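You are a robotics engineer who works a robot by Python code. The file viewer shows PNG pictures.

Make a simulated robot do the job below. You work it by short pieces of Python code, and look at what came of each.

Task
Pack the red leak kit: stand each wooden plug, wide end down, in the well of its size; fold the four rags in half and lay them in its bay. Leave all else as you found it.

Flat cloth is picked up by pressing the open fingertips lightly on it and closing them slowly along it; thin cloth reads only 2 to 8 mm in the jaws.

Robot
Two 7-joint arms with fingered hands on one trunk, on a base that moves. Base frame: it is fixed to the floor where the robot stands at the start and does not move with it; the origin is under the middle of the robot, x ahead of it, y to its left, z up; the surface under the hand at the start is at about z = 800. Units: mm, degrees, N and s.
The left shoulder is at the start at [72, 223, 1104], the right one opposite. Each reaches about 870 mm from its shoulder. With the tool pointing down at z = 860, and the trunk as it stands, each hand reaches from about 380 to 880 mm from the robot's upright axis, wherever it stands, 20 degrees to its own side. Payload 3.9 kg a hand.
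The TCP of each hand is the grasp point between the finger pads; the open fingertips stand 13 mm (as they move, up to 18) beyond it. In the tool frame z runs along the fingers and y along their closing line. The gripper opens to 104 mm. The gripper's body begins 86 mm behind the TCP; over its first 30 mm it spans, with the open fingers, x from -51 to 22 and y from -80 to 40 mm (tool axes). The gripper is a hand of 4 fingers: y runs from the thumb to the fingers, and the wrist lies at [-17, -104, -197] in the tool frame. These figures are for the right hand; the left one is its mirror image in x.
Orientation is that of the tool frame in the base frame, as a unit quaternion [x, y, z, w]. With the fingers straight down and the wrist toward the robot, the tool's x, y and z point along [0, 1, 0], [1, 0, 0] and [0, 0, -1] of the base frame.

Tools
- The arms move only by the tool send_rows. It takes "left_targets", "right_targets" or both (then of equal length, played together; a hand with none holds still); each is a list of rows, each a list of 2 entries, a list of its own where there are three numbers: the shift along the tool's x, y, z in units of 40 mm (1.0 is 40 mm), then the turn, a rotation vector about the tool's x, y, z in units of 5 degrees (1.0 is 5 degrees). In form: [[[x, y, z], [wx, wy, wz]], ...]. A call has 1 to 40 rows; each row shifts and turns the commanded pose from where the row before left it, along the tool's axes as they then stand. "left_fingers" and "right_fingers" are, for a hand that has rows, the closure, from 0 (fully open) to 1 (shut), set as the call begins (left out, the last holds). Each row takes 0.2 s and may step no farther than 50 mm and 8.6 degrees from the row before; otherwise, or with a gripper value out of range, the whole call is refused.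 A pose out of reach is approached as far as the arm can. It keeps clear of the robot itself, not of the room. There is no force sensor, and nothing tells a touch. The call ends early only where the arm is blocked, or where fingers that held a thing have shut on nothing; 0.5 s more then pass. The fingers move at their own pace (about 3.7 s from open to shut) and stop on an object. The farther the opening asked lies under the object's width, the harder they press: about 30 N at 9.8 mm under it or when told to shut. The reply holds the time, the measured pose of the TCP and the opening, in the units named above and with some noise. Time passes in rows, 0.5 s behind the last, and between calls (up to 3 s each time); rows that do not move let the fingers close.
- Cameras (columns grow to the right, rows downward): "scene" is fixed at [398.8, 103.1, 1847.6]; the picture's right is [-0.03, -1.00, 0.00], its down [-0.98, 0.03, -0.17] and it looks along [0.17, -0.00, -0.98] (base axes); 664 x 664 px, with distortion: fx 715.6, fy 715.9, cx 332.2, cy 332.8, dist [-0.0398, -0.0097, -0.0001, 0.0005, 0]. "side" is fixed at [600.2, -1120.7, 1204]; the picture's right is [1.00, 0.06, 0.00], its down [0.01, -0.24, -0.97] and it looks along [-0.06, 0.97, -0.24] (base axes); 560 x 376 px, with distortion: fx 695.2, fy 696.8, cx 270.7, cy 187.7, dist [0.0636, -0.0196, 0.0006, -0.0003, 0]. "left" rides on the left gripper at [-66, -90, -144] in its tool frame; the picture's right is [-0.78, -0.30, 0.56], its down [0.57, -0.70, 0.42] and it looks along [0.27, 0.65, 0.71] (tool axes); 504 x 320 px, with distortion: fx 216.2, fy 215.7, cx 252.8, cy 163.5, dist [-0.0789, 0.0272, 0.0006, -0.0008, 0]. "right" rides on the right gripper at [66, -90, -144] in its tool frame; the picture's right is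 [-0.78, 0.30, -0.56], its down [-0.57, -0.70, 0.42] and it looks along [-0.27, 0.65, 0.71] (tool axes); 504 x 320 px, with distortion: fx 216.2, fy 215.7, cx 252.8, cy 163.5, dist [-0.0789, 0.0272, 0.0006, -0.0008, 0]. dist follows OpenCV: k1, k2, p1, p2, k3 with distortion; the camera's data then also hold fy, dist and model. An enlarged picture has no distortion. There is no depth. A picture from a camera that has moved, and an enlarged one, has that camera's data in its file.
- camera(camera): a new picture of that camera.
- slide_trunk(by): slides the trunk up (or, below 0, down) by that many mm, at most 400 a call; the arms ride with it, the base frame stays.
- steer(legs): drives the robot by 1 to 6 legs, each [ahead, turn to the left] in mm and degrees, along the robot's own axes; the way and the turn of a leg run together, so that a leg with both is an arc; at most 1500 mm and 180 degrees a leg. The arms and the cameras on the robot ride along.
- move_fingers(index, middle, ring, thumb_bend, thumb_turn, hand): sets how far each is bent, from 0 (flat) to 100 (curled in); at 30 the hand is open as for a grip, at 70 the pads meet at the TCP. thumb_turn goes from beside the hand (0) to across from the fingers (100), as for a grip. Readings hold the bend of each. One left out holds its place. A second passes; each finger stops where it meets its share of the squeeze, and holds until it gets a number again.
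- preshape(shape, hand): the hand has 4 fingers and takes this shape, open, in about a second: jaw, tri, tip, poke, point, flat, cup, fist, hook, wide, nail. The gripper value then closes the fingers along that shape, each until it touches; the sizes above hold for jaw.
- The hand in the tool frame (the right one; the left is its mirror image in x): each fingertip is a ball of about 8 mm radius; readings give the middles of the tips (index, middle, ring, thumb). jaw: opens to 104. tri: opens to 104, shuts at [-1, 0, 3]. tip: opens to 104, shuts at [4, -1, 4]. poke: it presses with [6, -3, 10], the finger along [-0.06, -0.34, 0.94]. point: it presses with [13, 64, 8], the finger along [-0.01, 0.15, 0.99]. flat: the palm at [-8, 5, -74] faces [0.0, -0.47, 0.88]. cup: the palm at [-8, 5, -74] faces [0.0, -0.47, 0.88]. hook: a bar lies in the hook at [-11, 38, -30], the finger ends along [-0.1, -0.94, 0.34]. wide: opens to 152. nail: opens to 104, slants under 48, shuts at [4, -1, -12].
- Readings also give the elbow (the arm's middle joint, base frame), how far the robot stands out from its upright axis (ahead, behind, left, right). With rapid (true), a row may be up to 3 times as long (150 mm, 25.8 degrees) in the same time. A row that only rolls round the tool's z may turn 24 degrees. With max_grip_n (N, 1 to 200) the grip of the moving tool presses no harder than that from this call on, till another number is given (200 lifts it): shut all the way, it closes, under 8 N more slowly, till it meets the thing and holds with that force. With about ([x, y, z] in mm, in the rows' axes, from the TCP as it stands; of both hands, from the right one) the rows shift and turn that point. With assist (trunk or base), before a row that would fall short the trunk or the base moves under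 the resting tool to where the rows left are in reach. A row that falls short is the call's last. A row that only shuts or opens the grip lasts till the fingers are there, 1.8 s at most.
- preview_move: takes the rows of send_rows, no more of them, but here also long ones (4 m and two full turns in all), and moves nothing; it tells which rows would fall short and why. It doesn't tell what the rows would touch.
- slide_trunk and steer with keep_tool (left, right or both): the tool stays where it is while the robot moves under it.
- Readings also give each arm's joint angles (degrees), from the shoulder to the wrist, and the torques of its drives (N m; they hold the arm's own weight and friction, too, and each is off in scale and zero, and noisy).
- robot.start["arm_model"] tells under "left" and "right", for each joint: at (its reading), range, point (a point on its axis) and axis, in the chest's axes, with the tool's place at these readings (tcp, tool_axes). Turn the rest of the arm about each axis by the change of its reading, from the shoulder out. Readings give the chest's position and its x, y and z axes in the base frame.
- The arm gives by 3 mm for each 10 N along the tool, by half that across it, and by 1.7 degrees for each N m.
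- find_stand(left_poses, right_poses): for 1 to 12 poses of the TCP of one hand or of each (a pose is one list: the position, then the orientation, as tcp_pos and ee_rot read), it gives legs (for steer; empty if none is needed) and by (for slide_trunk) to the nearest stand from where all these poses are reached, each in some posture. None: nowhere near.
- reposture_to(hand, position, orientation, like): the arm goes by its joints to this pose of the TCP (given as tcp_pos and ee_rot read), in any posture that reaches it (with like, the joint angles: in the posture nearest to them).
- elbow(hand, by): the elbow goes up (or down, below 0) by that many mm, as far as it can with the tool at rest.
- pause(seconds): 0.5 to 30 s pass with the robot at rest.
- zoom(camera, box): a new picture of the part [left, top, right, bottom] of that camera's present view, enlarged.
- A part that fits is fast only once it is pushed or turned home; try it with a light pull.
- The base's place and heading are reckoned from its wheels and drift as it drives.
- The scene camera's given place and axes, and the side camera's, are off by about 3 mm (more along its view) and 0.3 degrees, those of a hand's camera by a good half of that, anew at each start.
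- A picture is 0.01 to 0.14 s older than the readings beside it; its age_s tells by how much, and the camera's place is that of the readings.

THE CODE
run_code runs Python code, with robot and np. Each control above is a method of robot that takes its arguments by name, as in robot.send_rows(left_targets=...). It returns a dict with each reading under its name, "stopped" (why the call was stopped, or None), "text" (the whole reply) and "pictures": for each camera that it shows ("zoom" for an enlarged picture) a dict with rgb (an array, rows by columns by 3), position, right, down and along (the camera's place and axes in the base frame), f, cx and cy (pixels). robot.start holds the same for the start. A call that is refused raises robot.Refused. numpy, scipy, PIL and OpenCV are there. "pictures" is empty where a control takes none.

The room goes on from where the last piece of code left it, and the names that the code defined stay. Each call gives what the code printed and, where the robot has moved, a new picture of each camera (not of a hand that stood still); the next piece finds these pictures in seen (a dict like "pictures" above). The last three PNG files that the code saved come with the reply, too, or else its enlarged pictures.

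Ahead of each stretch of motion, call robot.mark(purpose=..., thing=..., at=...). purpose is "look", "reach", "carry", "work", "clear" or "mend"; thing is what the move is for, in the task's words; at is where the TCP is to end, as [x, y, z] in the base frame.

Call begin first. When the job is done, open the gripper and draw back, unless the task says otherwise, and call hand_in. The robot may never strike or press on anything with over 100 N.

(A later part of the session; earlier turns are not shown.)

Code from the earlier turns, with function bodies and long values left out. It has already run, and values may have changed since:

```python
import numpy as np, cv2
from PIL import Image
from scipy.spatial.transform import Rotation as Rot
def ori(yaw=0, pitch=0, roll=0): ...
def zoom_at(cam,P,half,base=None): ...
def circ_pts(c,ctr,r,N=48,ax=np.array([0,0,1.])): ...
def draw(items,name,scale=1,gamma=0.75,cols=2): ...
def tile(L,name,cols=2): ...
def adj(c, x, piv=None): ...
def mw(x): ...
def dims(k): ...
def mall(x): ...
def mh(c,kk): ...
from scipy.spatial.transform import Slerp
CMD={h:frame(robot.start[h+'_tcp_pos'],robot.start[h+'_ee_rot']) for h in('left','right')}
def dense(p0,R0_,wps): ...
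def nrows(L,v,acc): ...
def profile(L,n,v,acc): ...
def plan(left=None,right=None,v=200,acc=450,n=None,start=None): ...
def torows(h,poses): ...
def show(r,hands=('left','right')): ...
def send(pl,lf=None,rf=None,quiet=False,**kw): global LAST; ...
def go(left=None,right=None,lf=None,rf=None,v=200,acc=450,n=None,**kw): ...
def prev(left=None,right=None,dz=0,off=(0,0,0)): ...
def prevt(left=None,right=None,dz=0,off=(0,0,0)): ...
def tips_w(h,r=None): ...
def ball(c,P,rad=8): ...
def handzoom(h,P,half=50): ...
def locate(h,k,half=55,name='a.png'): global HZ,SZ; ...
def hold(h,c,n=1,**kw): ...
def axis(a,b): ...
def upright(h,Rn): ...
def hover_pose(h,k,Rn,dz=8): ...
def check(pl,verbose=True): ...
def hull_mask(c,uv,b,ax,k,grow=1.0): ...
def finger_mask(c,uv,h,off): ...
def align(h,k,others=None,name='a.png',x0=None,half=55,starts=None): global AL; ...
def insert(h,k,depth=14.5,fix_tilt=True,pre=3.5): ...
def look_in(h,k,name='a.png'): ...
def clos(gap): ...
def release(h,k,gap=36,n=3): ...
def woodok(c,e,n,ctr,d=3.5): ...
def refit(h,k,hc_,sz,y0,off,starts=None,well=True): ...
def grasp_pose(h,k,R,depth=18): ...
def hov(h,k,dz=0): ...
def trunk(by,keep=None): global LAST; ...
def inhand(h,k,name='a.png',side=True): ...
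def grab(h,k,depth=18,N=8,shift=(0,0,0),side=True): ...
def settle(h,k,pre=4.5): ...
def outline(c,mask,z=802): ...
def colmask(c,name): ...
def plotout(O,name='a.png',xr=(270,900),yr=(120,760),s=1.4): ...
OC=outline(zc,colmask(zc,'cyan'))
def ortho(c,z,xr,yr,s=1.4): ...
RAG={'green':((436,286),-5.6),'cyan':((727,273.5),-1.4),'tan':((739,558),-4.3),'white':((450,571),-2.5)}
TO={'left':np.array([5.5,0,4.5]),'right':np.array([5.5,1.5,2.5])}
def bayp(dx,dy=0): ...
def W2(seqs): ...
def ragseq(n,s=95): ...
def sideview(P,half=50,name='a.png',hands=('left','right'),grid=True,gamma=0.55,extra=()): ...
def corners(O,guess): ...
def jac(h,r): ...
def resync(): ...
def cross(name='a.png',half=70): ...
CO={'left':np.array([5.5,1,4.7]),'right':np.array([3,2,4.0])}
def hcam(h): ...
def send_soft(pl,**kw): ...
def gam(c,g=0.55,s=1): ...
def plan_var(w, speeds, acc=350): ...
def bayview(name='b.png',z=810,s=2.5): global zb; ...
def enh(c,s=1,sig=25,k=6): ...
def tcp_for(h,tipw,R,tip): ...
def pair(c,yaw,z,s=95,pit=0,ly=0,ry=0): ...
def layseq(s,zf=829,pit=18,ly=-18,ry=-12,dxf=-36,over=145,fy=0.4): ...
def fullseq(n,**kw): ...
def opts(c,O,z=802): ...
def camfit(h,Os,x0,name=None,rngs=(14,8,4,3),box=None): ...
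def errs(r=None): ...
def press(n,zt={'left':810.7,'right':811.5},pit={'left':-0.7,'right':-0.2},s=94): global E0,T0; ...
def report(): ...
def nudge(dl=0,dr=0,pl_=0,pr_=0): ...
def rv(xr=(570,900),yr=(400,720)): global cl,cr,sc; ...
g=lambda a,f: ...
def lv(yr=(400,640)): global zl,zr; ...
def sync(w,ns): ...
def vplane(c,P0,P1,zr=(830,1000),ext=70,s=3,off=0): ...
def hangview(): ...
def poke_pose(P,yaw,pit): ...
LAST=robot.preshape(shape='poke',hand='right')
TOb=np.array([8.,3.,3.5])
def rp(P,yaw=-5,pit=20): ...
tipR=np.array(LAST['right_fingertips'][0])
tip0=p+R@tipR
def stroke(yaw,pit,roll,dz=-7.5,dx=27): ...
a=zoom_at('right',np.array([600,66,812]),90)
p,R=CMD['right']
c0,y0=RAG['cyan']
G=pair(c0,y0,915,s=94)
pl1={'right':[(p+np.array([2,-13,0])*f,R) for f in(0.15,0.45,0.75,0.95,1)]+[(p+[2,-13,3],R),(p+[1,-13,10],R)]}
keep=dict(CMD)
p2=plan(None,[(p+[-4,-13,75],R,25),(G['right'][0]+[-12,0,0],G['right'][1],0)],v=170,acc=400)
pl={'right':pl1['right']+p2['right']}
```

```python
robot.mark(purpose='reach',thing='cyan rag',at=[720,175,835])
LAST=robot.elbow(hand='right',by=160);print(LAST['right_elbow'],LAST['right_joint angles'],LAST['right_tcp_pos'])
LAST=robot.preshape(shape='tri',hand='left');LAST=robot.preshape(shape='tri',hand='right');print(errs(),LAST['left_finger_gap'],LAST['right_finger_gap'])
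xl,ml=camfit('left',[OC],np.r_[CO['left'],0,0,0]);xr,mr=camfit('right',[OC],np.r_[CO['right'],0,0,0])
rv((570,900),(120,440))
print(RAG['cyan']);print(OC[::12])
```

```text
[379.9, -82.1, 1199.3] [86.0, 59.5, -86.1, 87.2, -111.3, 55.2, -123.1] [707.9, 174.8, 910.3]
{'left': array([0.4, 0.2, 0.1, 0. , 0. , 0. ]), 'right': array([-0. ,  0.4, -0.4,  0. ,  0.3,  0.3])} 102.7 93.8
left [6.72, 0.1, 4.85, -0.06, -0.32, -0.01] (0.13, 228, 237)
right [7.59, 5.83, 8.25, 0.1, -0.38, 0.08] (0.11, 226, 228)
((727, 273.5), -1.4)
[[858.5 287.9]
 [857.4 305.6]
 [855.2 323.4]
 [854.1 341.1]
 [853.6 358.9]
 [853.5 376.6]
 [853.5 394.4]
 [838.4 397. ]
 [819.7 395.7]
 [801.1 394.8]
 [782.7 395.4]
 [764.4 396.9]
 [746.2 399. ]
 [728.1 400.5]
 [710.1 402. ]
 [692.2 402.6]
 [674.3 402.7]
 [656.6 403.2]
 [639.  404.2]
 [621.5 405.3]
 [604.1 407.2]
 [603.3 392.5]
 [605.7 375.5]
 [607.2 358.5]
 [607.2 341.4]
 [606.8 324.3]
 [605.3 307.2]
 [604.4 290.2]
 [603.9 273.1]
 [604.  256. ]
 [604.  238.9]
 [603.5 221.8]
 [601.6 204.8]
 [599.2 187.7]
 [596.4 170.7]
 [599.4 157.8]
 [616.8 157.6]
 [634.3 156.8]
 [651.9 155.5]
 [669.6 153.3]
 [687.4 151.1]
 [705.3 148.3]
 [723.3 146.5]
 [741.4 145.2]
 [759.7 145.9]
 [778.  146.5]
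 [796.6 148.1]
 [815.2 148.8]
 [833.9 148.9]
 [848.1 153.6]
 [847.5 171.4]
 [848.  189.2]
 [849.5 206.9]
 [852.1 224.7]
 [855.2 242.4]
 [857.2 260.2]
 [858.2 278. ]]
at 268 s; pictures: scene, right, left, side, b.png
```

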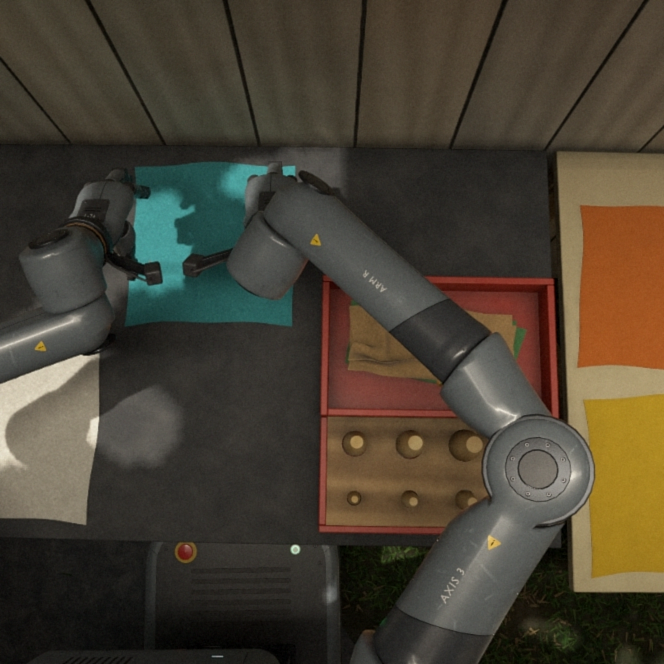

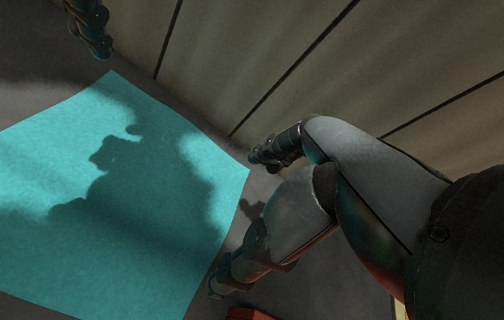

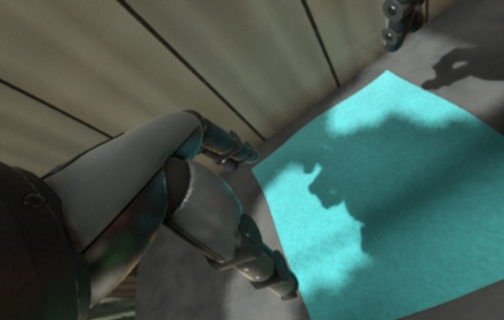

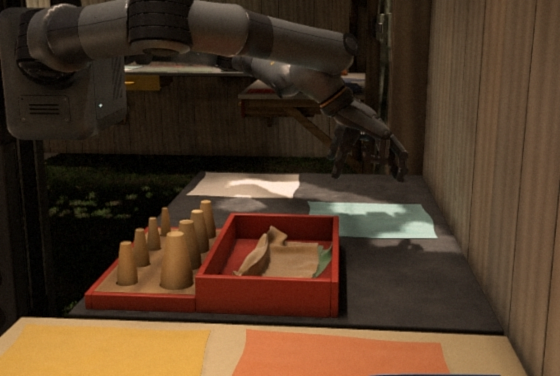

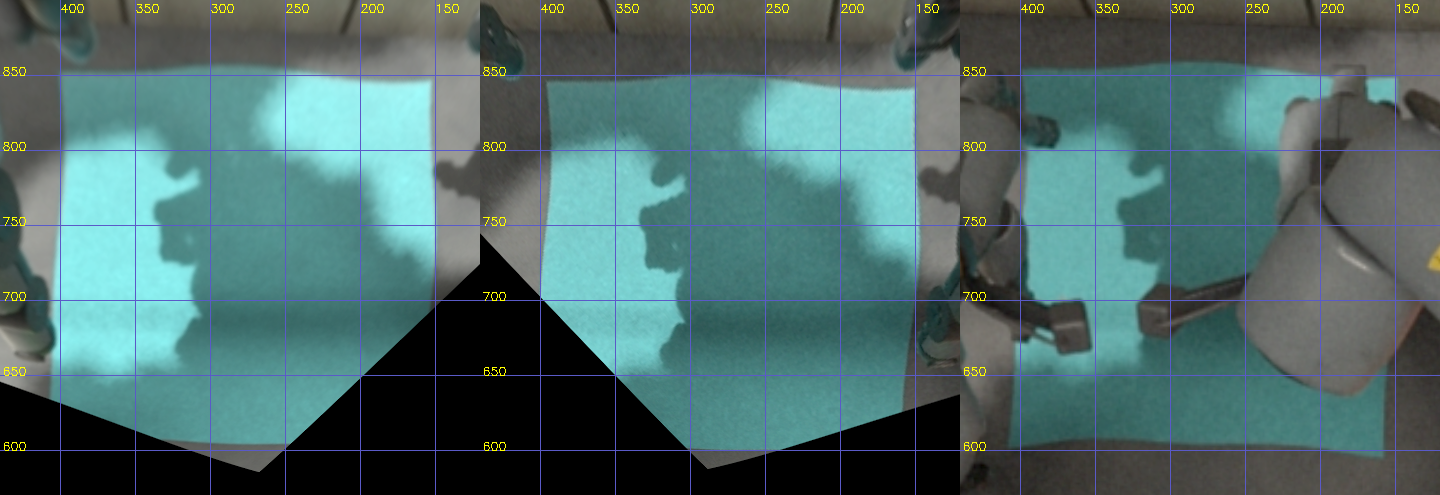

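```python
TO['left']=np.array([6.8,0,4.5]);TO['right']=np.array([7.3,4.2,5.0]);CO['left']=np.array([7.,0.5,4.8]);CO['right']=np.array([8.,6,8.])
tgt={'left':np.array([729.7,368.5]),'right':np.array([722.9,178.5])};zc={'left':803.3,'right':805.3};pt={'left':-0.9,'right':-1.8}
def descend(tgt,zc,pt,yaw,n=13):
    pl={}
    for h in CMD:
        p,R=CMD[h];q=np.r_[tgt[h]-TO[h][:2],zc[h]];sl=Slerp([0,1],Rot.from_matrix([R,ori(yaw,pt[h])]));pl[h]=[]
        for i in range(1,n+1):
            t=i/n;fz=t*t*(3-2*t);u=min(1,t/0.65);fx=u*u*(3-2*u)
            pl[h].append((np.r_[p[:2]+(q-p)[:2]*fx,p[2]+(q[2]-p[2])*fz],sl(fx).as_matrix()))
    return pl
pl=descend(tgt,zc,pt,-2.0,14);print(check(pl))
E0={h:np.zeros(6) for h in CMD};T0={h:np.array(LAST[h+'_joint torques']) for h in CMD}
robot.mark(purpose='reach',thing='cyan rag',at=pl['right'][-1][0].round().tolist())
r=send_soft(pl,lf=clos(37),rf=clos(37));report()
rv((570,900),(120,440));cross();c=sideview([722,180,812],45,'c.png',hands=())
```

```text
True
left tcp [723.4 368.5 806.2] err [0.5 0.  2.9] rot [ 0.3 -0.4  0.1] gap 39.0 q [64, 42, -80, 91, 38, -60, 76] elb [400, 650, 1074]
right tcp [715.  174.9 808.4] err [-0.6  0.6  3.1] rot [-0.  -0.3  0.4] gap 39.4 q [78, 51, -89, 78, -118, 48, -120] elb [397, -61, 1149]
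t 271.3 chest [58.4, 307.0, 1142.5] stopped None
left true [730.2 368.5 810.7] gives [ 0.5  0.   2.9  0.3 -0.4  0.1] F~ [ 4.9 -0.6 -0.1] gap 39.0 [[-9.3, 27.4, 3.8], [10.8, 27.0, 4.0], [30.3, -7.3, -54.4], [-0.1, -28.8, 3.2]]
right true [722.3 179.1 813.4] gives [-0.6  0.6  3.1 -0.  -0.3  0.4] F~ [ 2.6 -0.   3.9] gap 39.4 [[9.5, 26.9, 4.2], [-11.5, 26.1, 3.3], [-30.6, -7.5, -53.4], [0.0, -27.4, 1.8]]
at 271 s; pictures: scene, right, left, side, b.png, a.png, c.png
```

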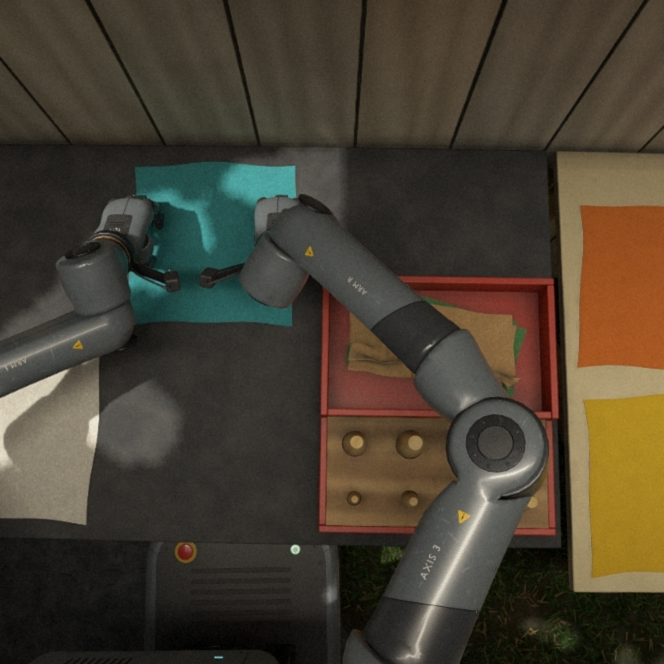

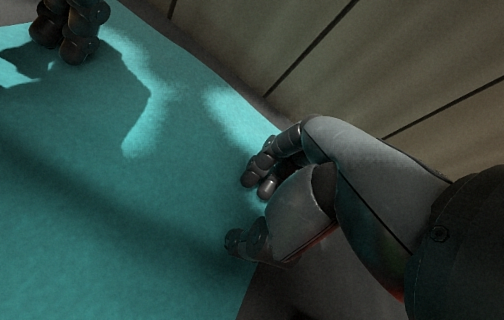

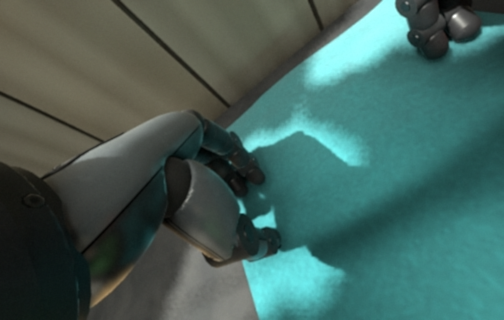

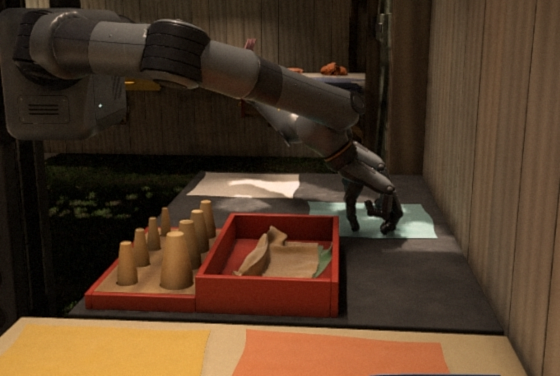

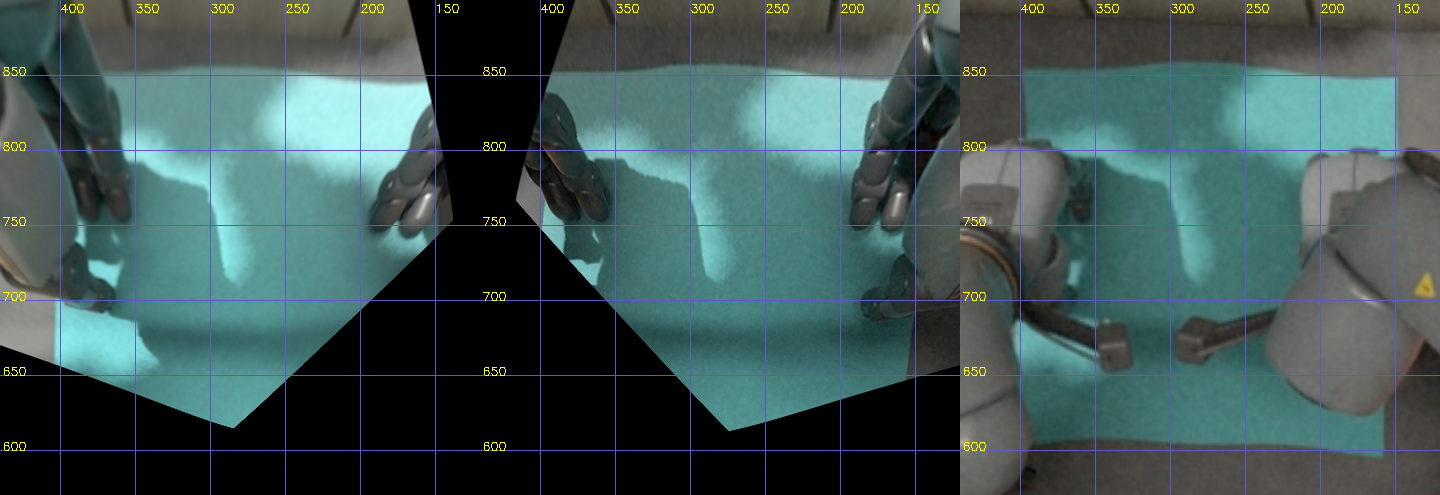

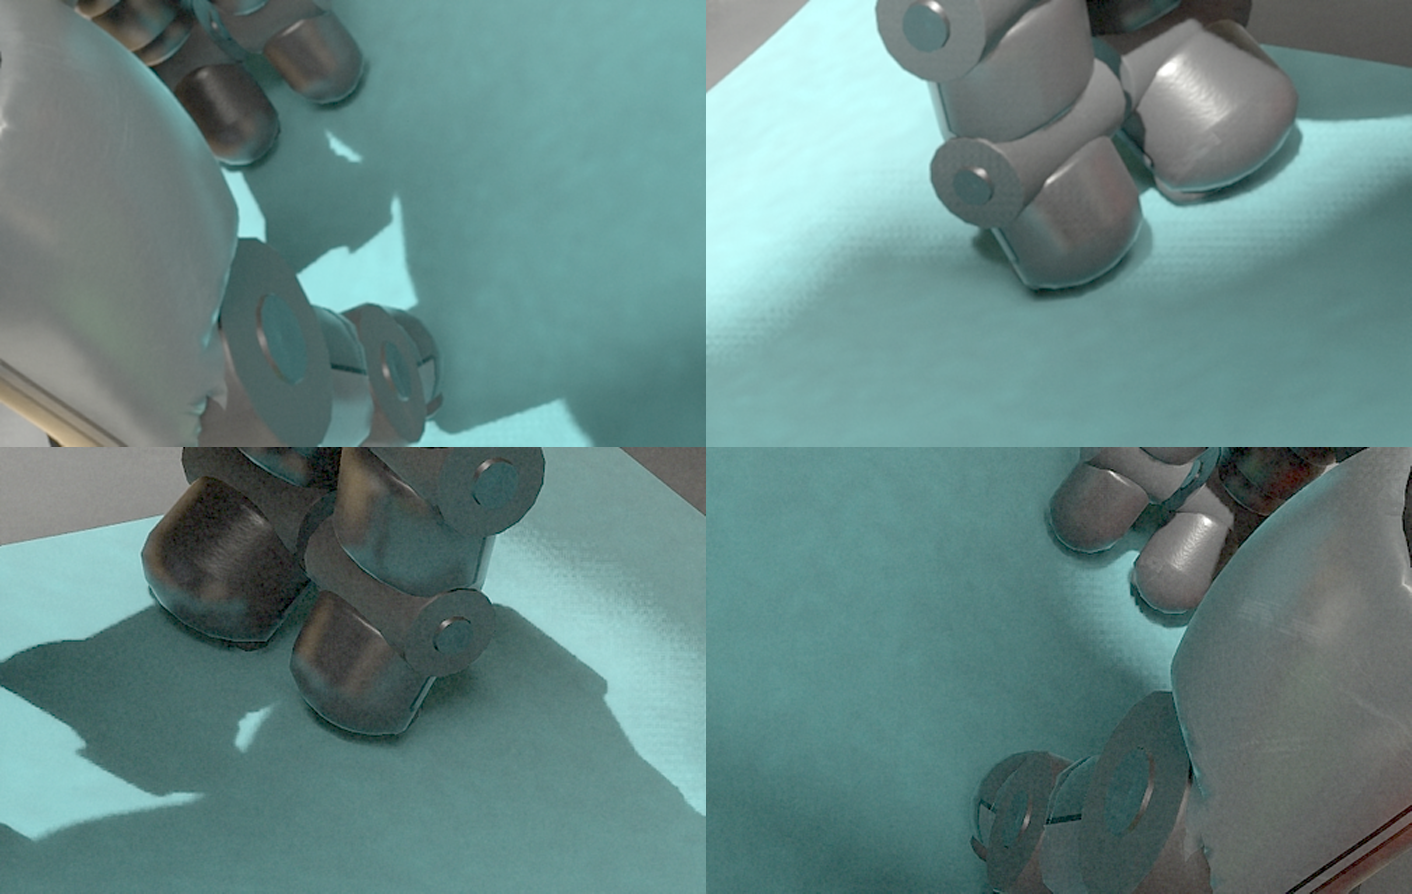

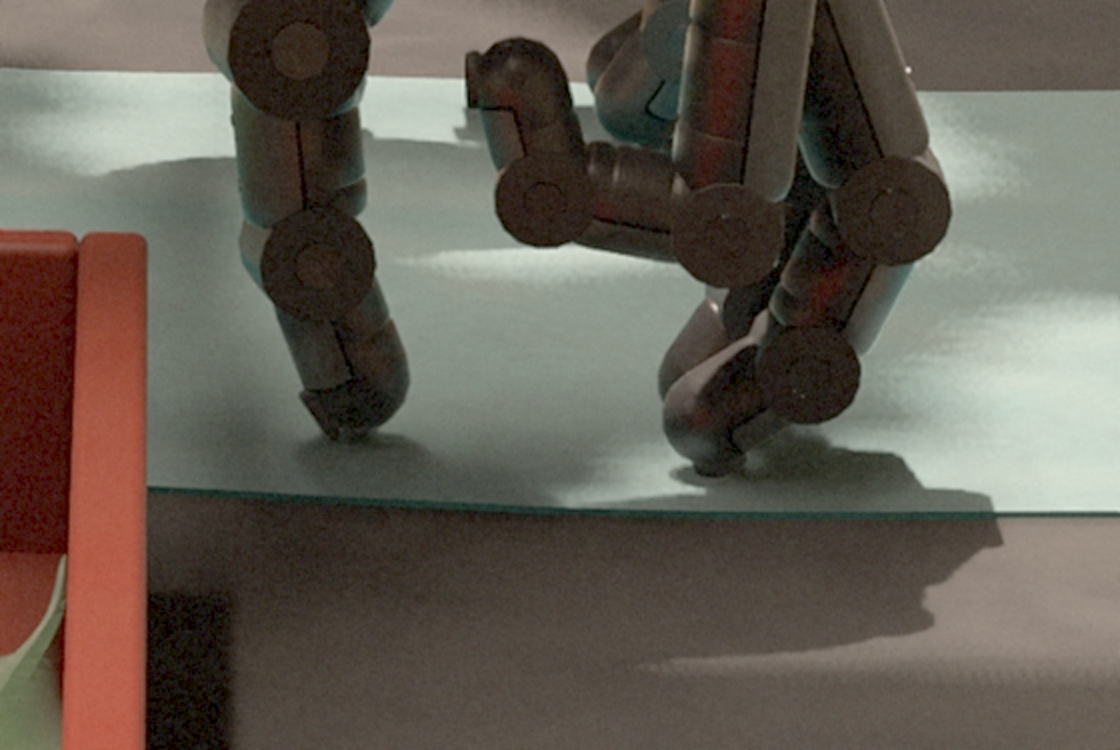

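```python
robot.mark(purpose='work',thing='cyan rag',at=CMD['right'][0].round().tolist())
pl={}
for h,dp in(('left',0.2),('right',0.5)):
    p,R=CMD[h];R2=R@Rot.from_rotvec(np.radians([-dp,0,0])).as_matrix()
    pl[h]=[(p+[0,0,-0.6],R2),(p+[0,0,-0.9],R2)]
r=send_soft(pl,lf=clos(25),rf=clos(25));report()
rv((570,900),(120,440));cross();c=sideview([722,180,812],45,'c.png',hands=())
```

```text
left tcp [724.6 368.1 805.9] err [ 1.7 -0.4  3.5] rot [ 0.1 -0.2  0.1] gap 27.0 q [64, 42, -80, 90, 38, -60, 76] elb [400, 650, 1073]
right tcp [716.8 175.2 808.4] err [1.2 0.9 4. ] rot [ 0.2 -0.3  0.2] gap 30.2 q [78, 51, -89, 79, -119, 48, -119] elb [397, -61, 1149]
t 272.2 chest [59.2, 306.9, 1142.3] stopped None
left true [731.4 368.1 810.4] gives [ 1.7 -0.4  3.5  0.1 -0.2  0.1] F~ [3.9 0.2 2.5] gap 27.0 [[-9.2, 19.9, 3.1], [10.9, 16.9, 1.5], [29.7, -7.1, -56.7], [-0.7, -11.1, -0.2]]
right true [724.1 179.4 813.4] gives [ 1.2  0.9  4.   0.2 -0.3  0.2] F~ [7.4 0.8 3.9] gap 30.2 [[9.6, 23.7, 3.5], [-11.6, 21.5, 3.8], [-30.1, -7.1, -54.6], [-0.1, -22.6, 3.2]]
at 273 s; pictures: scene, right, left, side, b.png, a.png, c.png
```

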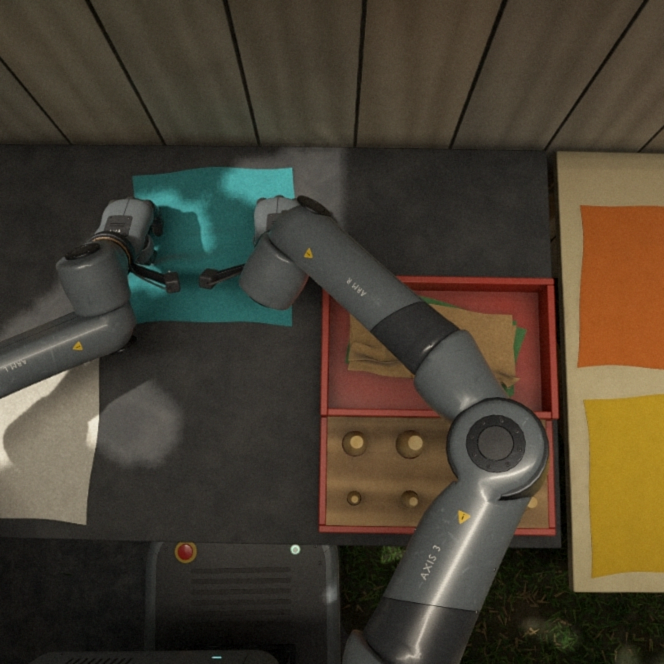

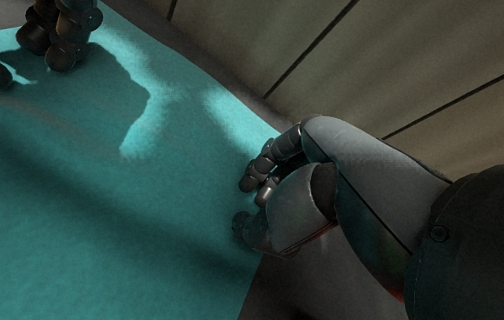

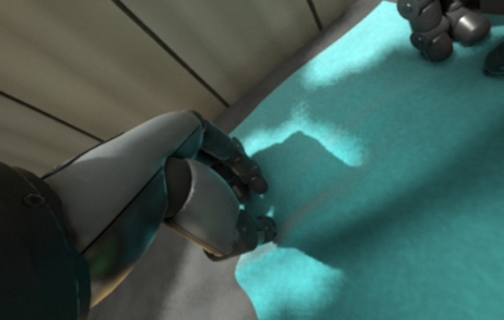

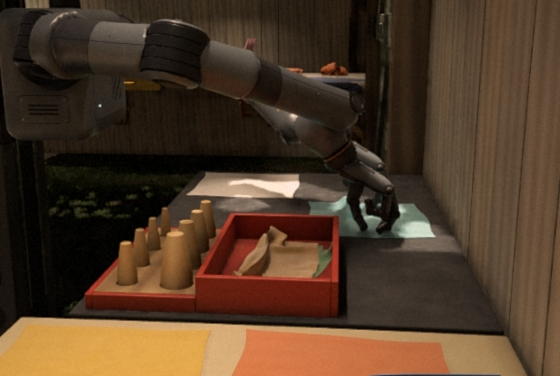

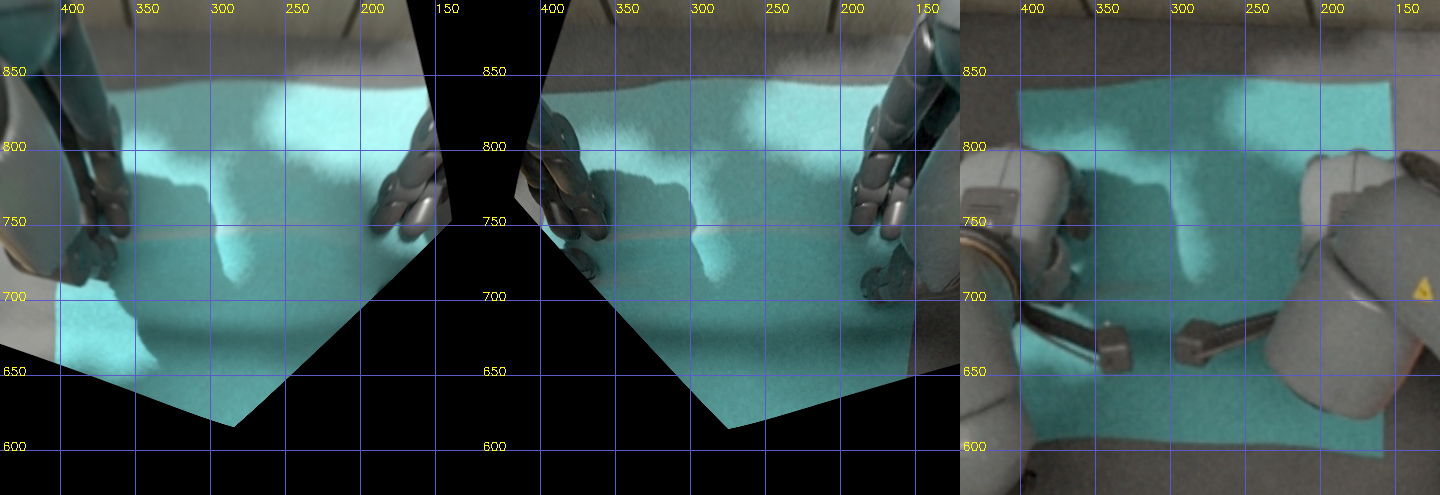

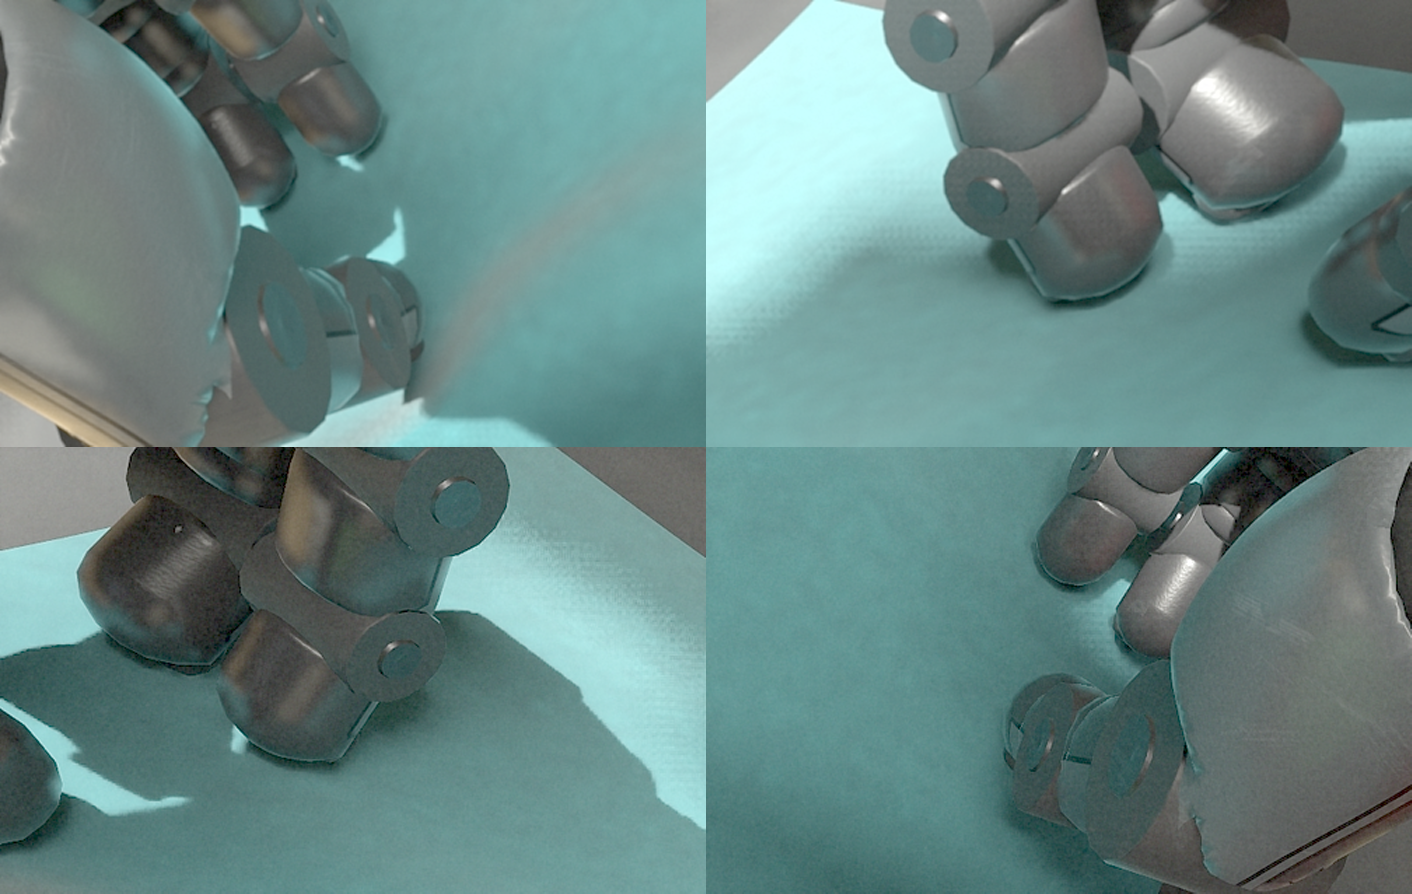

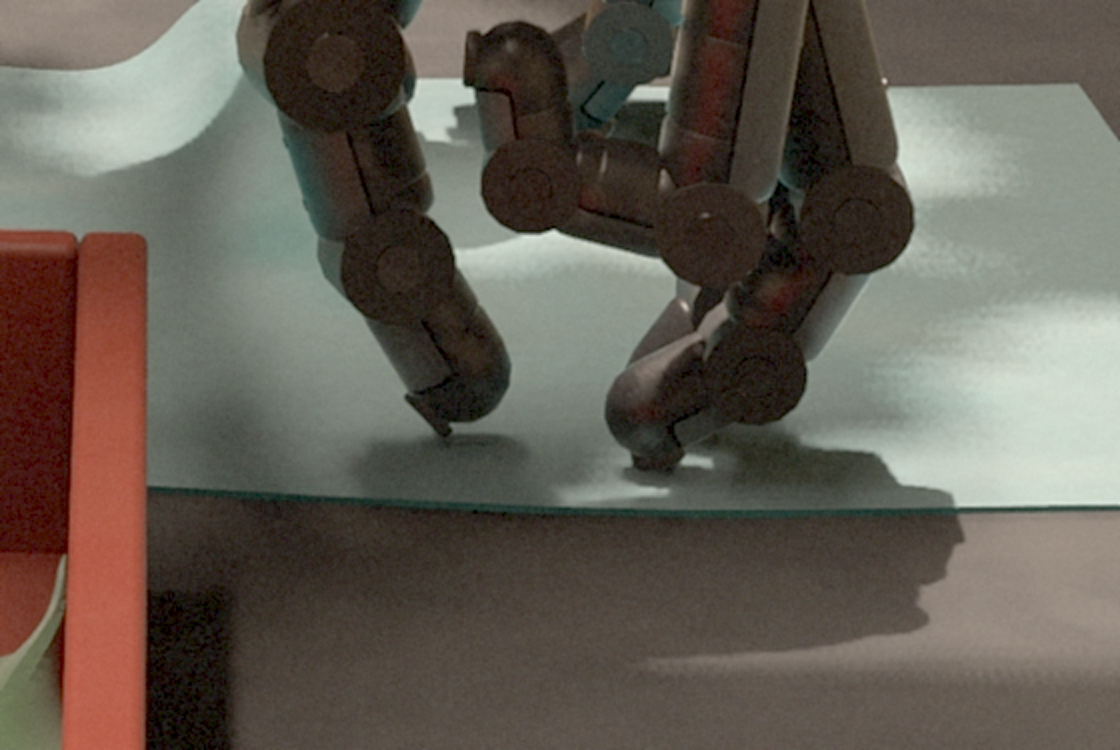

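```python
robot.mark(purpose='mend',thing='cyan rag',at=CMD['right'][0].round().tolist())
r=send_soft({h:[(CMD[h][0]+[0,0,dz],CMD[h][1]) for dz in(7,14)] for h in CMD},quiet=True)
rv((570,900),(120,440))
zs=robot.zoom(camera='scene',box=[115,150,315,350])['pictures']['zoom']
Image.fromarray(ortho(zs,802,(580,880),(130,430),3)).save('a.png')
```

```text
t: 273.8
left_tcp_pos: [722.5, 368.6, 807.0]
left_ee_rot: [0.719, 0.695, -0.002, -0.006]
left_finger_gap: 28.4
left_shape: tri
left_bend: [56.0, 60.0, 95.0, 60.0, 100.0]
left_fingertips: [[-8.6, 26.0, 4.0], [10.6, 21.3, 4.3], [29.9, -6.7, -53.8], [0.1, -22.6, 3.2]]
left_joint angles: [64.4, 42.8, -80.1, 91.2, 37.8, -60.0, 76.2]
left_joint torques: [12.45, 5.31, 8.61, 1.37, -0.79, 0.08, 0.02]
left_elbow: [400.0, 650.9, 1073.9]
right_tcp_pos: [715.3, 175.7, 809.2]
right_ee_rot: [0.718, 0.696, -0.008, -0.01]
right_finger_gap: 25.3
right_shape: tri
right_bend: [60.0, 60.0, 95.0, 60.0, 100.0]
right_fingertips: [[9.3, 19.2, 3.4], [-10.8, 21.0, 3.8], [-29.8, -6.8, -54.4], [0.6, -20.3, 2.6]]
right_joint angles: [78.4, 51.5, -89.1, 78.9, -117.9, 48.0, -119.5]
right_joint torques: [17.93, 6.33, 5.45, -0.46, 0.31, -0.39, 0.12]
right_elbow: [397.1, -61.9, 1149.9]
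left joints allow a turn about the tool's z of: [100.0, -40.0]
right joints allow a turn about the tool's z of: [100.0, -20.0]
trunk travel left (down, up): [-595.0, 345.0]
robot x, y, heading: [58.2, 310.3, -0.4]
stands out: [720.0, 240.0, 420.0, 440.0]
chest position: [59.8, 307.2, 1142.1]
chest axes: [[1.0, -0.0086, -0.0002], [0.0086, 1.0, -0.0001], [0.0002, 0.0001, 1.0]]
stopped in row 1 (left hand): the held thing left the tool; the commanded pose is now the measured one
left tcp [722.5 368.6 807. ] err [-0.4  0.1 -9.4] rot [ 0.3 -0.1  0.1] gap 28.4 q [64, 43, -80, 91, 38, -60, 76] elb [400, 651, 1074]
right tcp [715.3 175.7 809.2] err [-0.3  1.4 -9.2] rot [0.1 0.2 0.2] gap 25.3 q [78, 52, -89, 79, -118, 48, -120] elb [397, -62, 1150]
t 273.8 chest [59.8, 307.2, 1142.1] stopped stopped in row 1 (left hand): the held thing left the tool; the commanded pose is now the measured one
at 274 s; pictures: scene, left, side, b.png, a.png
```

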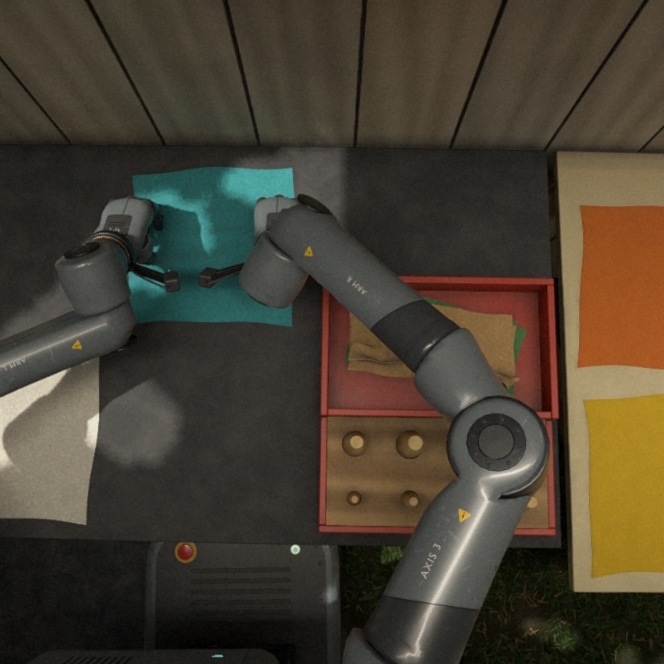

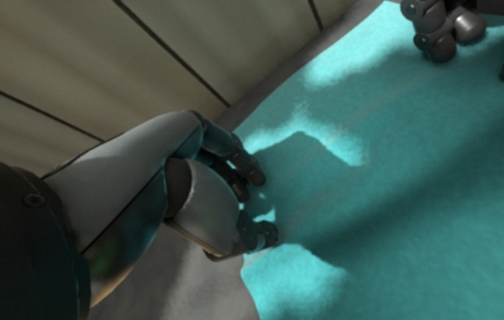

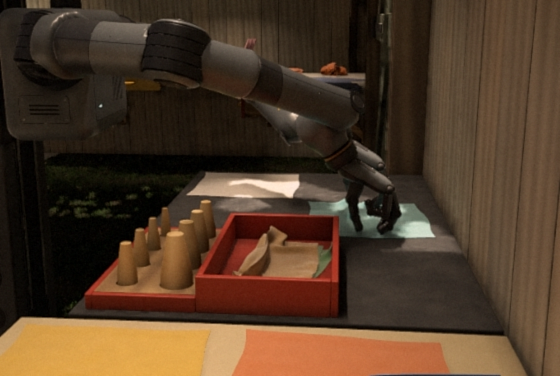

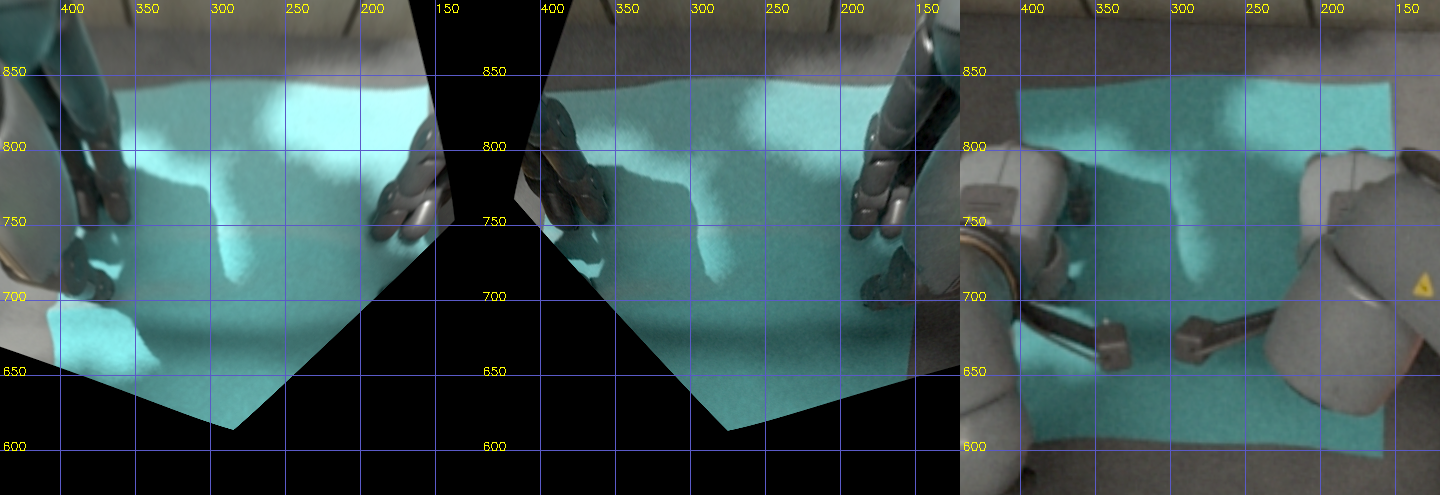

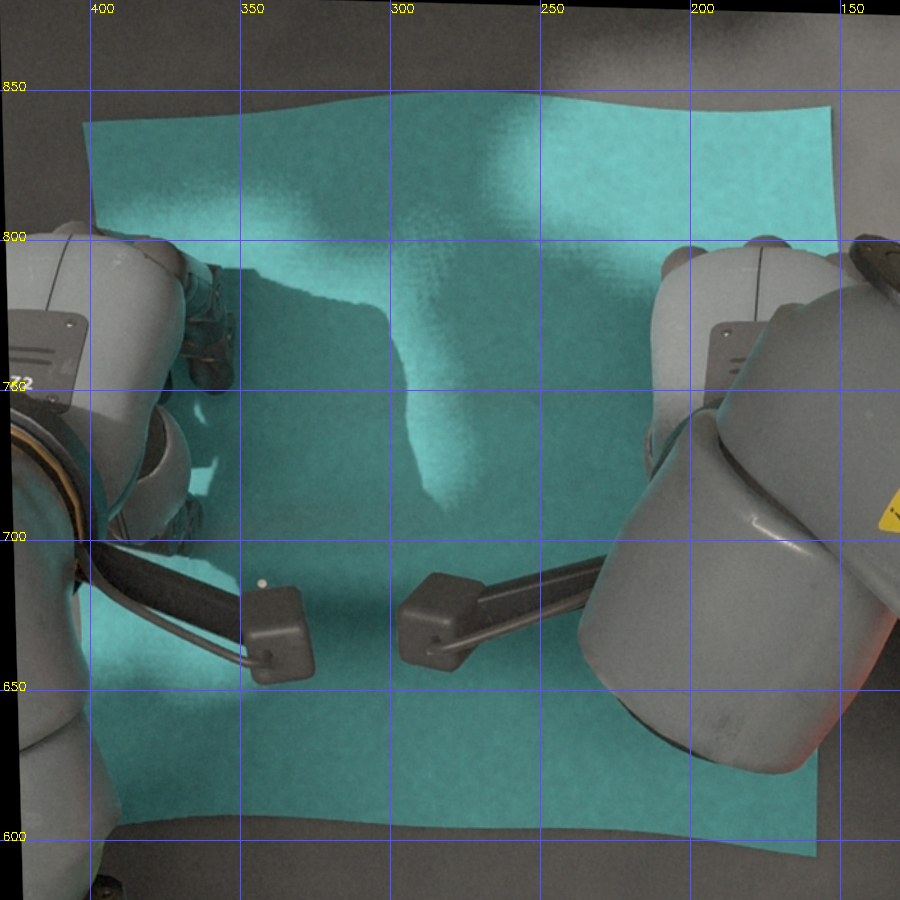

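```python
tgt={'left':np.array([724.0,369.5]),'right':np.array([720.5,177.5])};zc={'left':803.0,'right':804.8}
Rt={'left':ori(-3,-0.4,2),'right':ori(0,-0.5,-6.5)}
pl={}
for h in CMD:
    p,R=CMD[h];q=np.r_[tgt[h]-TO[h][:2],zc[h]];sl=Slerp([0,1],Rot.from_matrix([R,Rt[h]]))
    pl[h]=[(np.r_[p[:2]+(q-p)[:2]*f,z],sl(f).as_matrix()) for f,z in((0,p[2]+8),(0.1,p[2]+15),(0.3,p[2]+19),(0.55,p[2]+20),(0.8,p[2]+20),(0.95,p[2]+18),(1,p[2]+15),(1,p[2]+10),(1,p[2]+5),(1,q[2]+4),(1,q[2]))]
print(check(pl))
robot.mark(purpose='mend',thing='cyan rag',at=pl['right'][-1][0].round().tolist())
r=send_soft(pl,lf=clos(63),rf=clos(63));report()
rv((570,900),(120,440));cross();c=sideview([722,180,812],45,'c.png',hands=())
for h in CMD: print(h,tips_w(h)+TO[h])
```

```text
True
left tcp [717.3 369.3 805.9] err [ 0.1 -0.2  2.9] rot [ 0.1 -0.4  0.1] gap 66.4 q [64, 43, -80, 92, 36, -61, 76] elb [399, 652, 1072]
right tcp [713.  173.9 808.8] err [-0.2  0.6  4. ] rot [ 0.2 -0.8 -0.1] gap 65.2 q [80, 50, -91, 80, -123, 52, -118] elb [403, -51, 1155]
t 276.4 chest [58.1, 306.7, 1142.5] stopped None
left true [724.1 369.3 810.4] gives [ 0.1 -0.2  2.9  0.1 -0.4  0.1] F~ [2.7 1.3 2.6] gap 66.4 [[-11.1, 41.4, 4.2], [11.2, 39.7, 4.3], [29.9, -6.7, -53.8], [0.7, -41.8, 2.4]]
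right true [720.3 178.1 813.8] gives [-0.2  0.6  4.   0.2 -0.8 -0.1] F~ [3.2 0.1 4.8] gap 65.2 [[9.6, 40.2, 4.8], [-10.6, 39.1, 4.1], [-29.8, -6.8, -54.4], [0.6, -41.7, 2.9]]
left [[764.9 356.3 805.8]
 [764.3 378.6 806.5]
 [718.9 397.5 865.3]
 [682.4 372.2 808.1]]
right [[760.6 187.  808.2]
 [759.4 167.  811.1]
 [713.1 154.5 871.1]
 [678.6 178.5 810.6]]
at 276 s; pictures: scene, right, left, side, b.png, a.png, c.png
```

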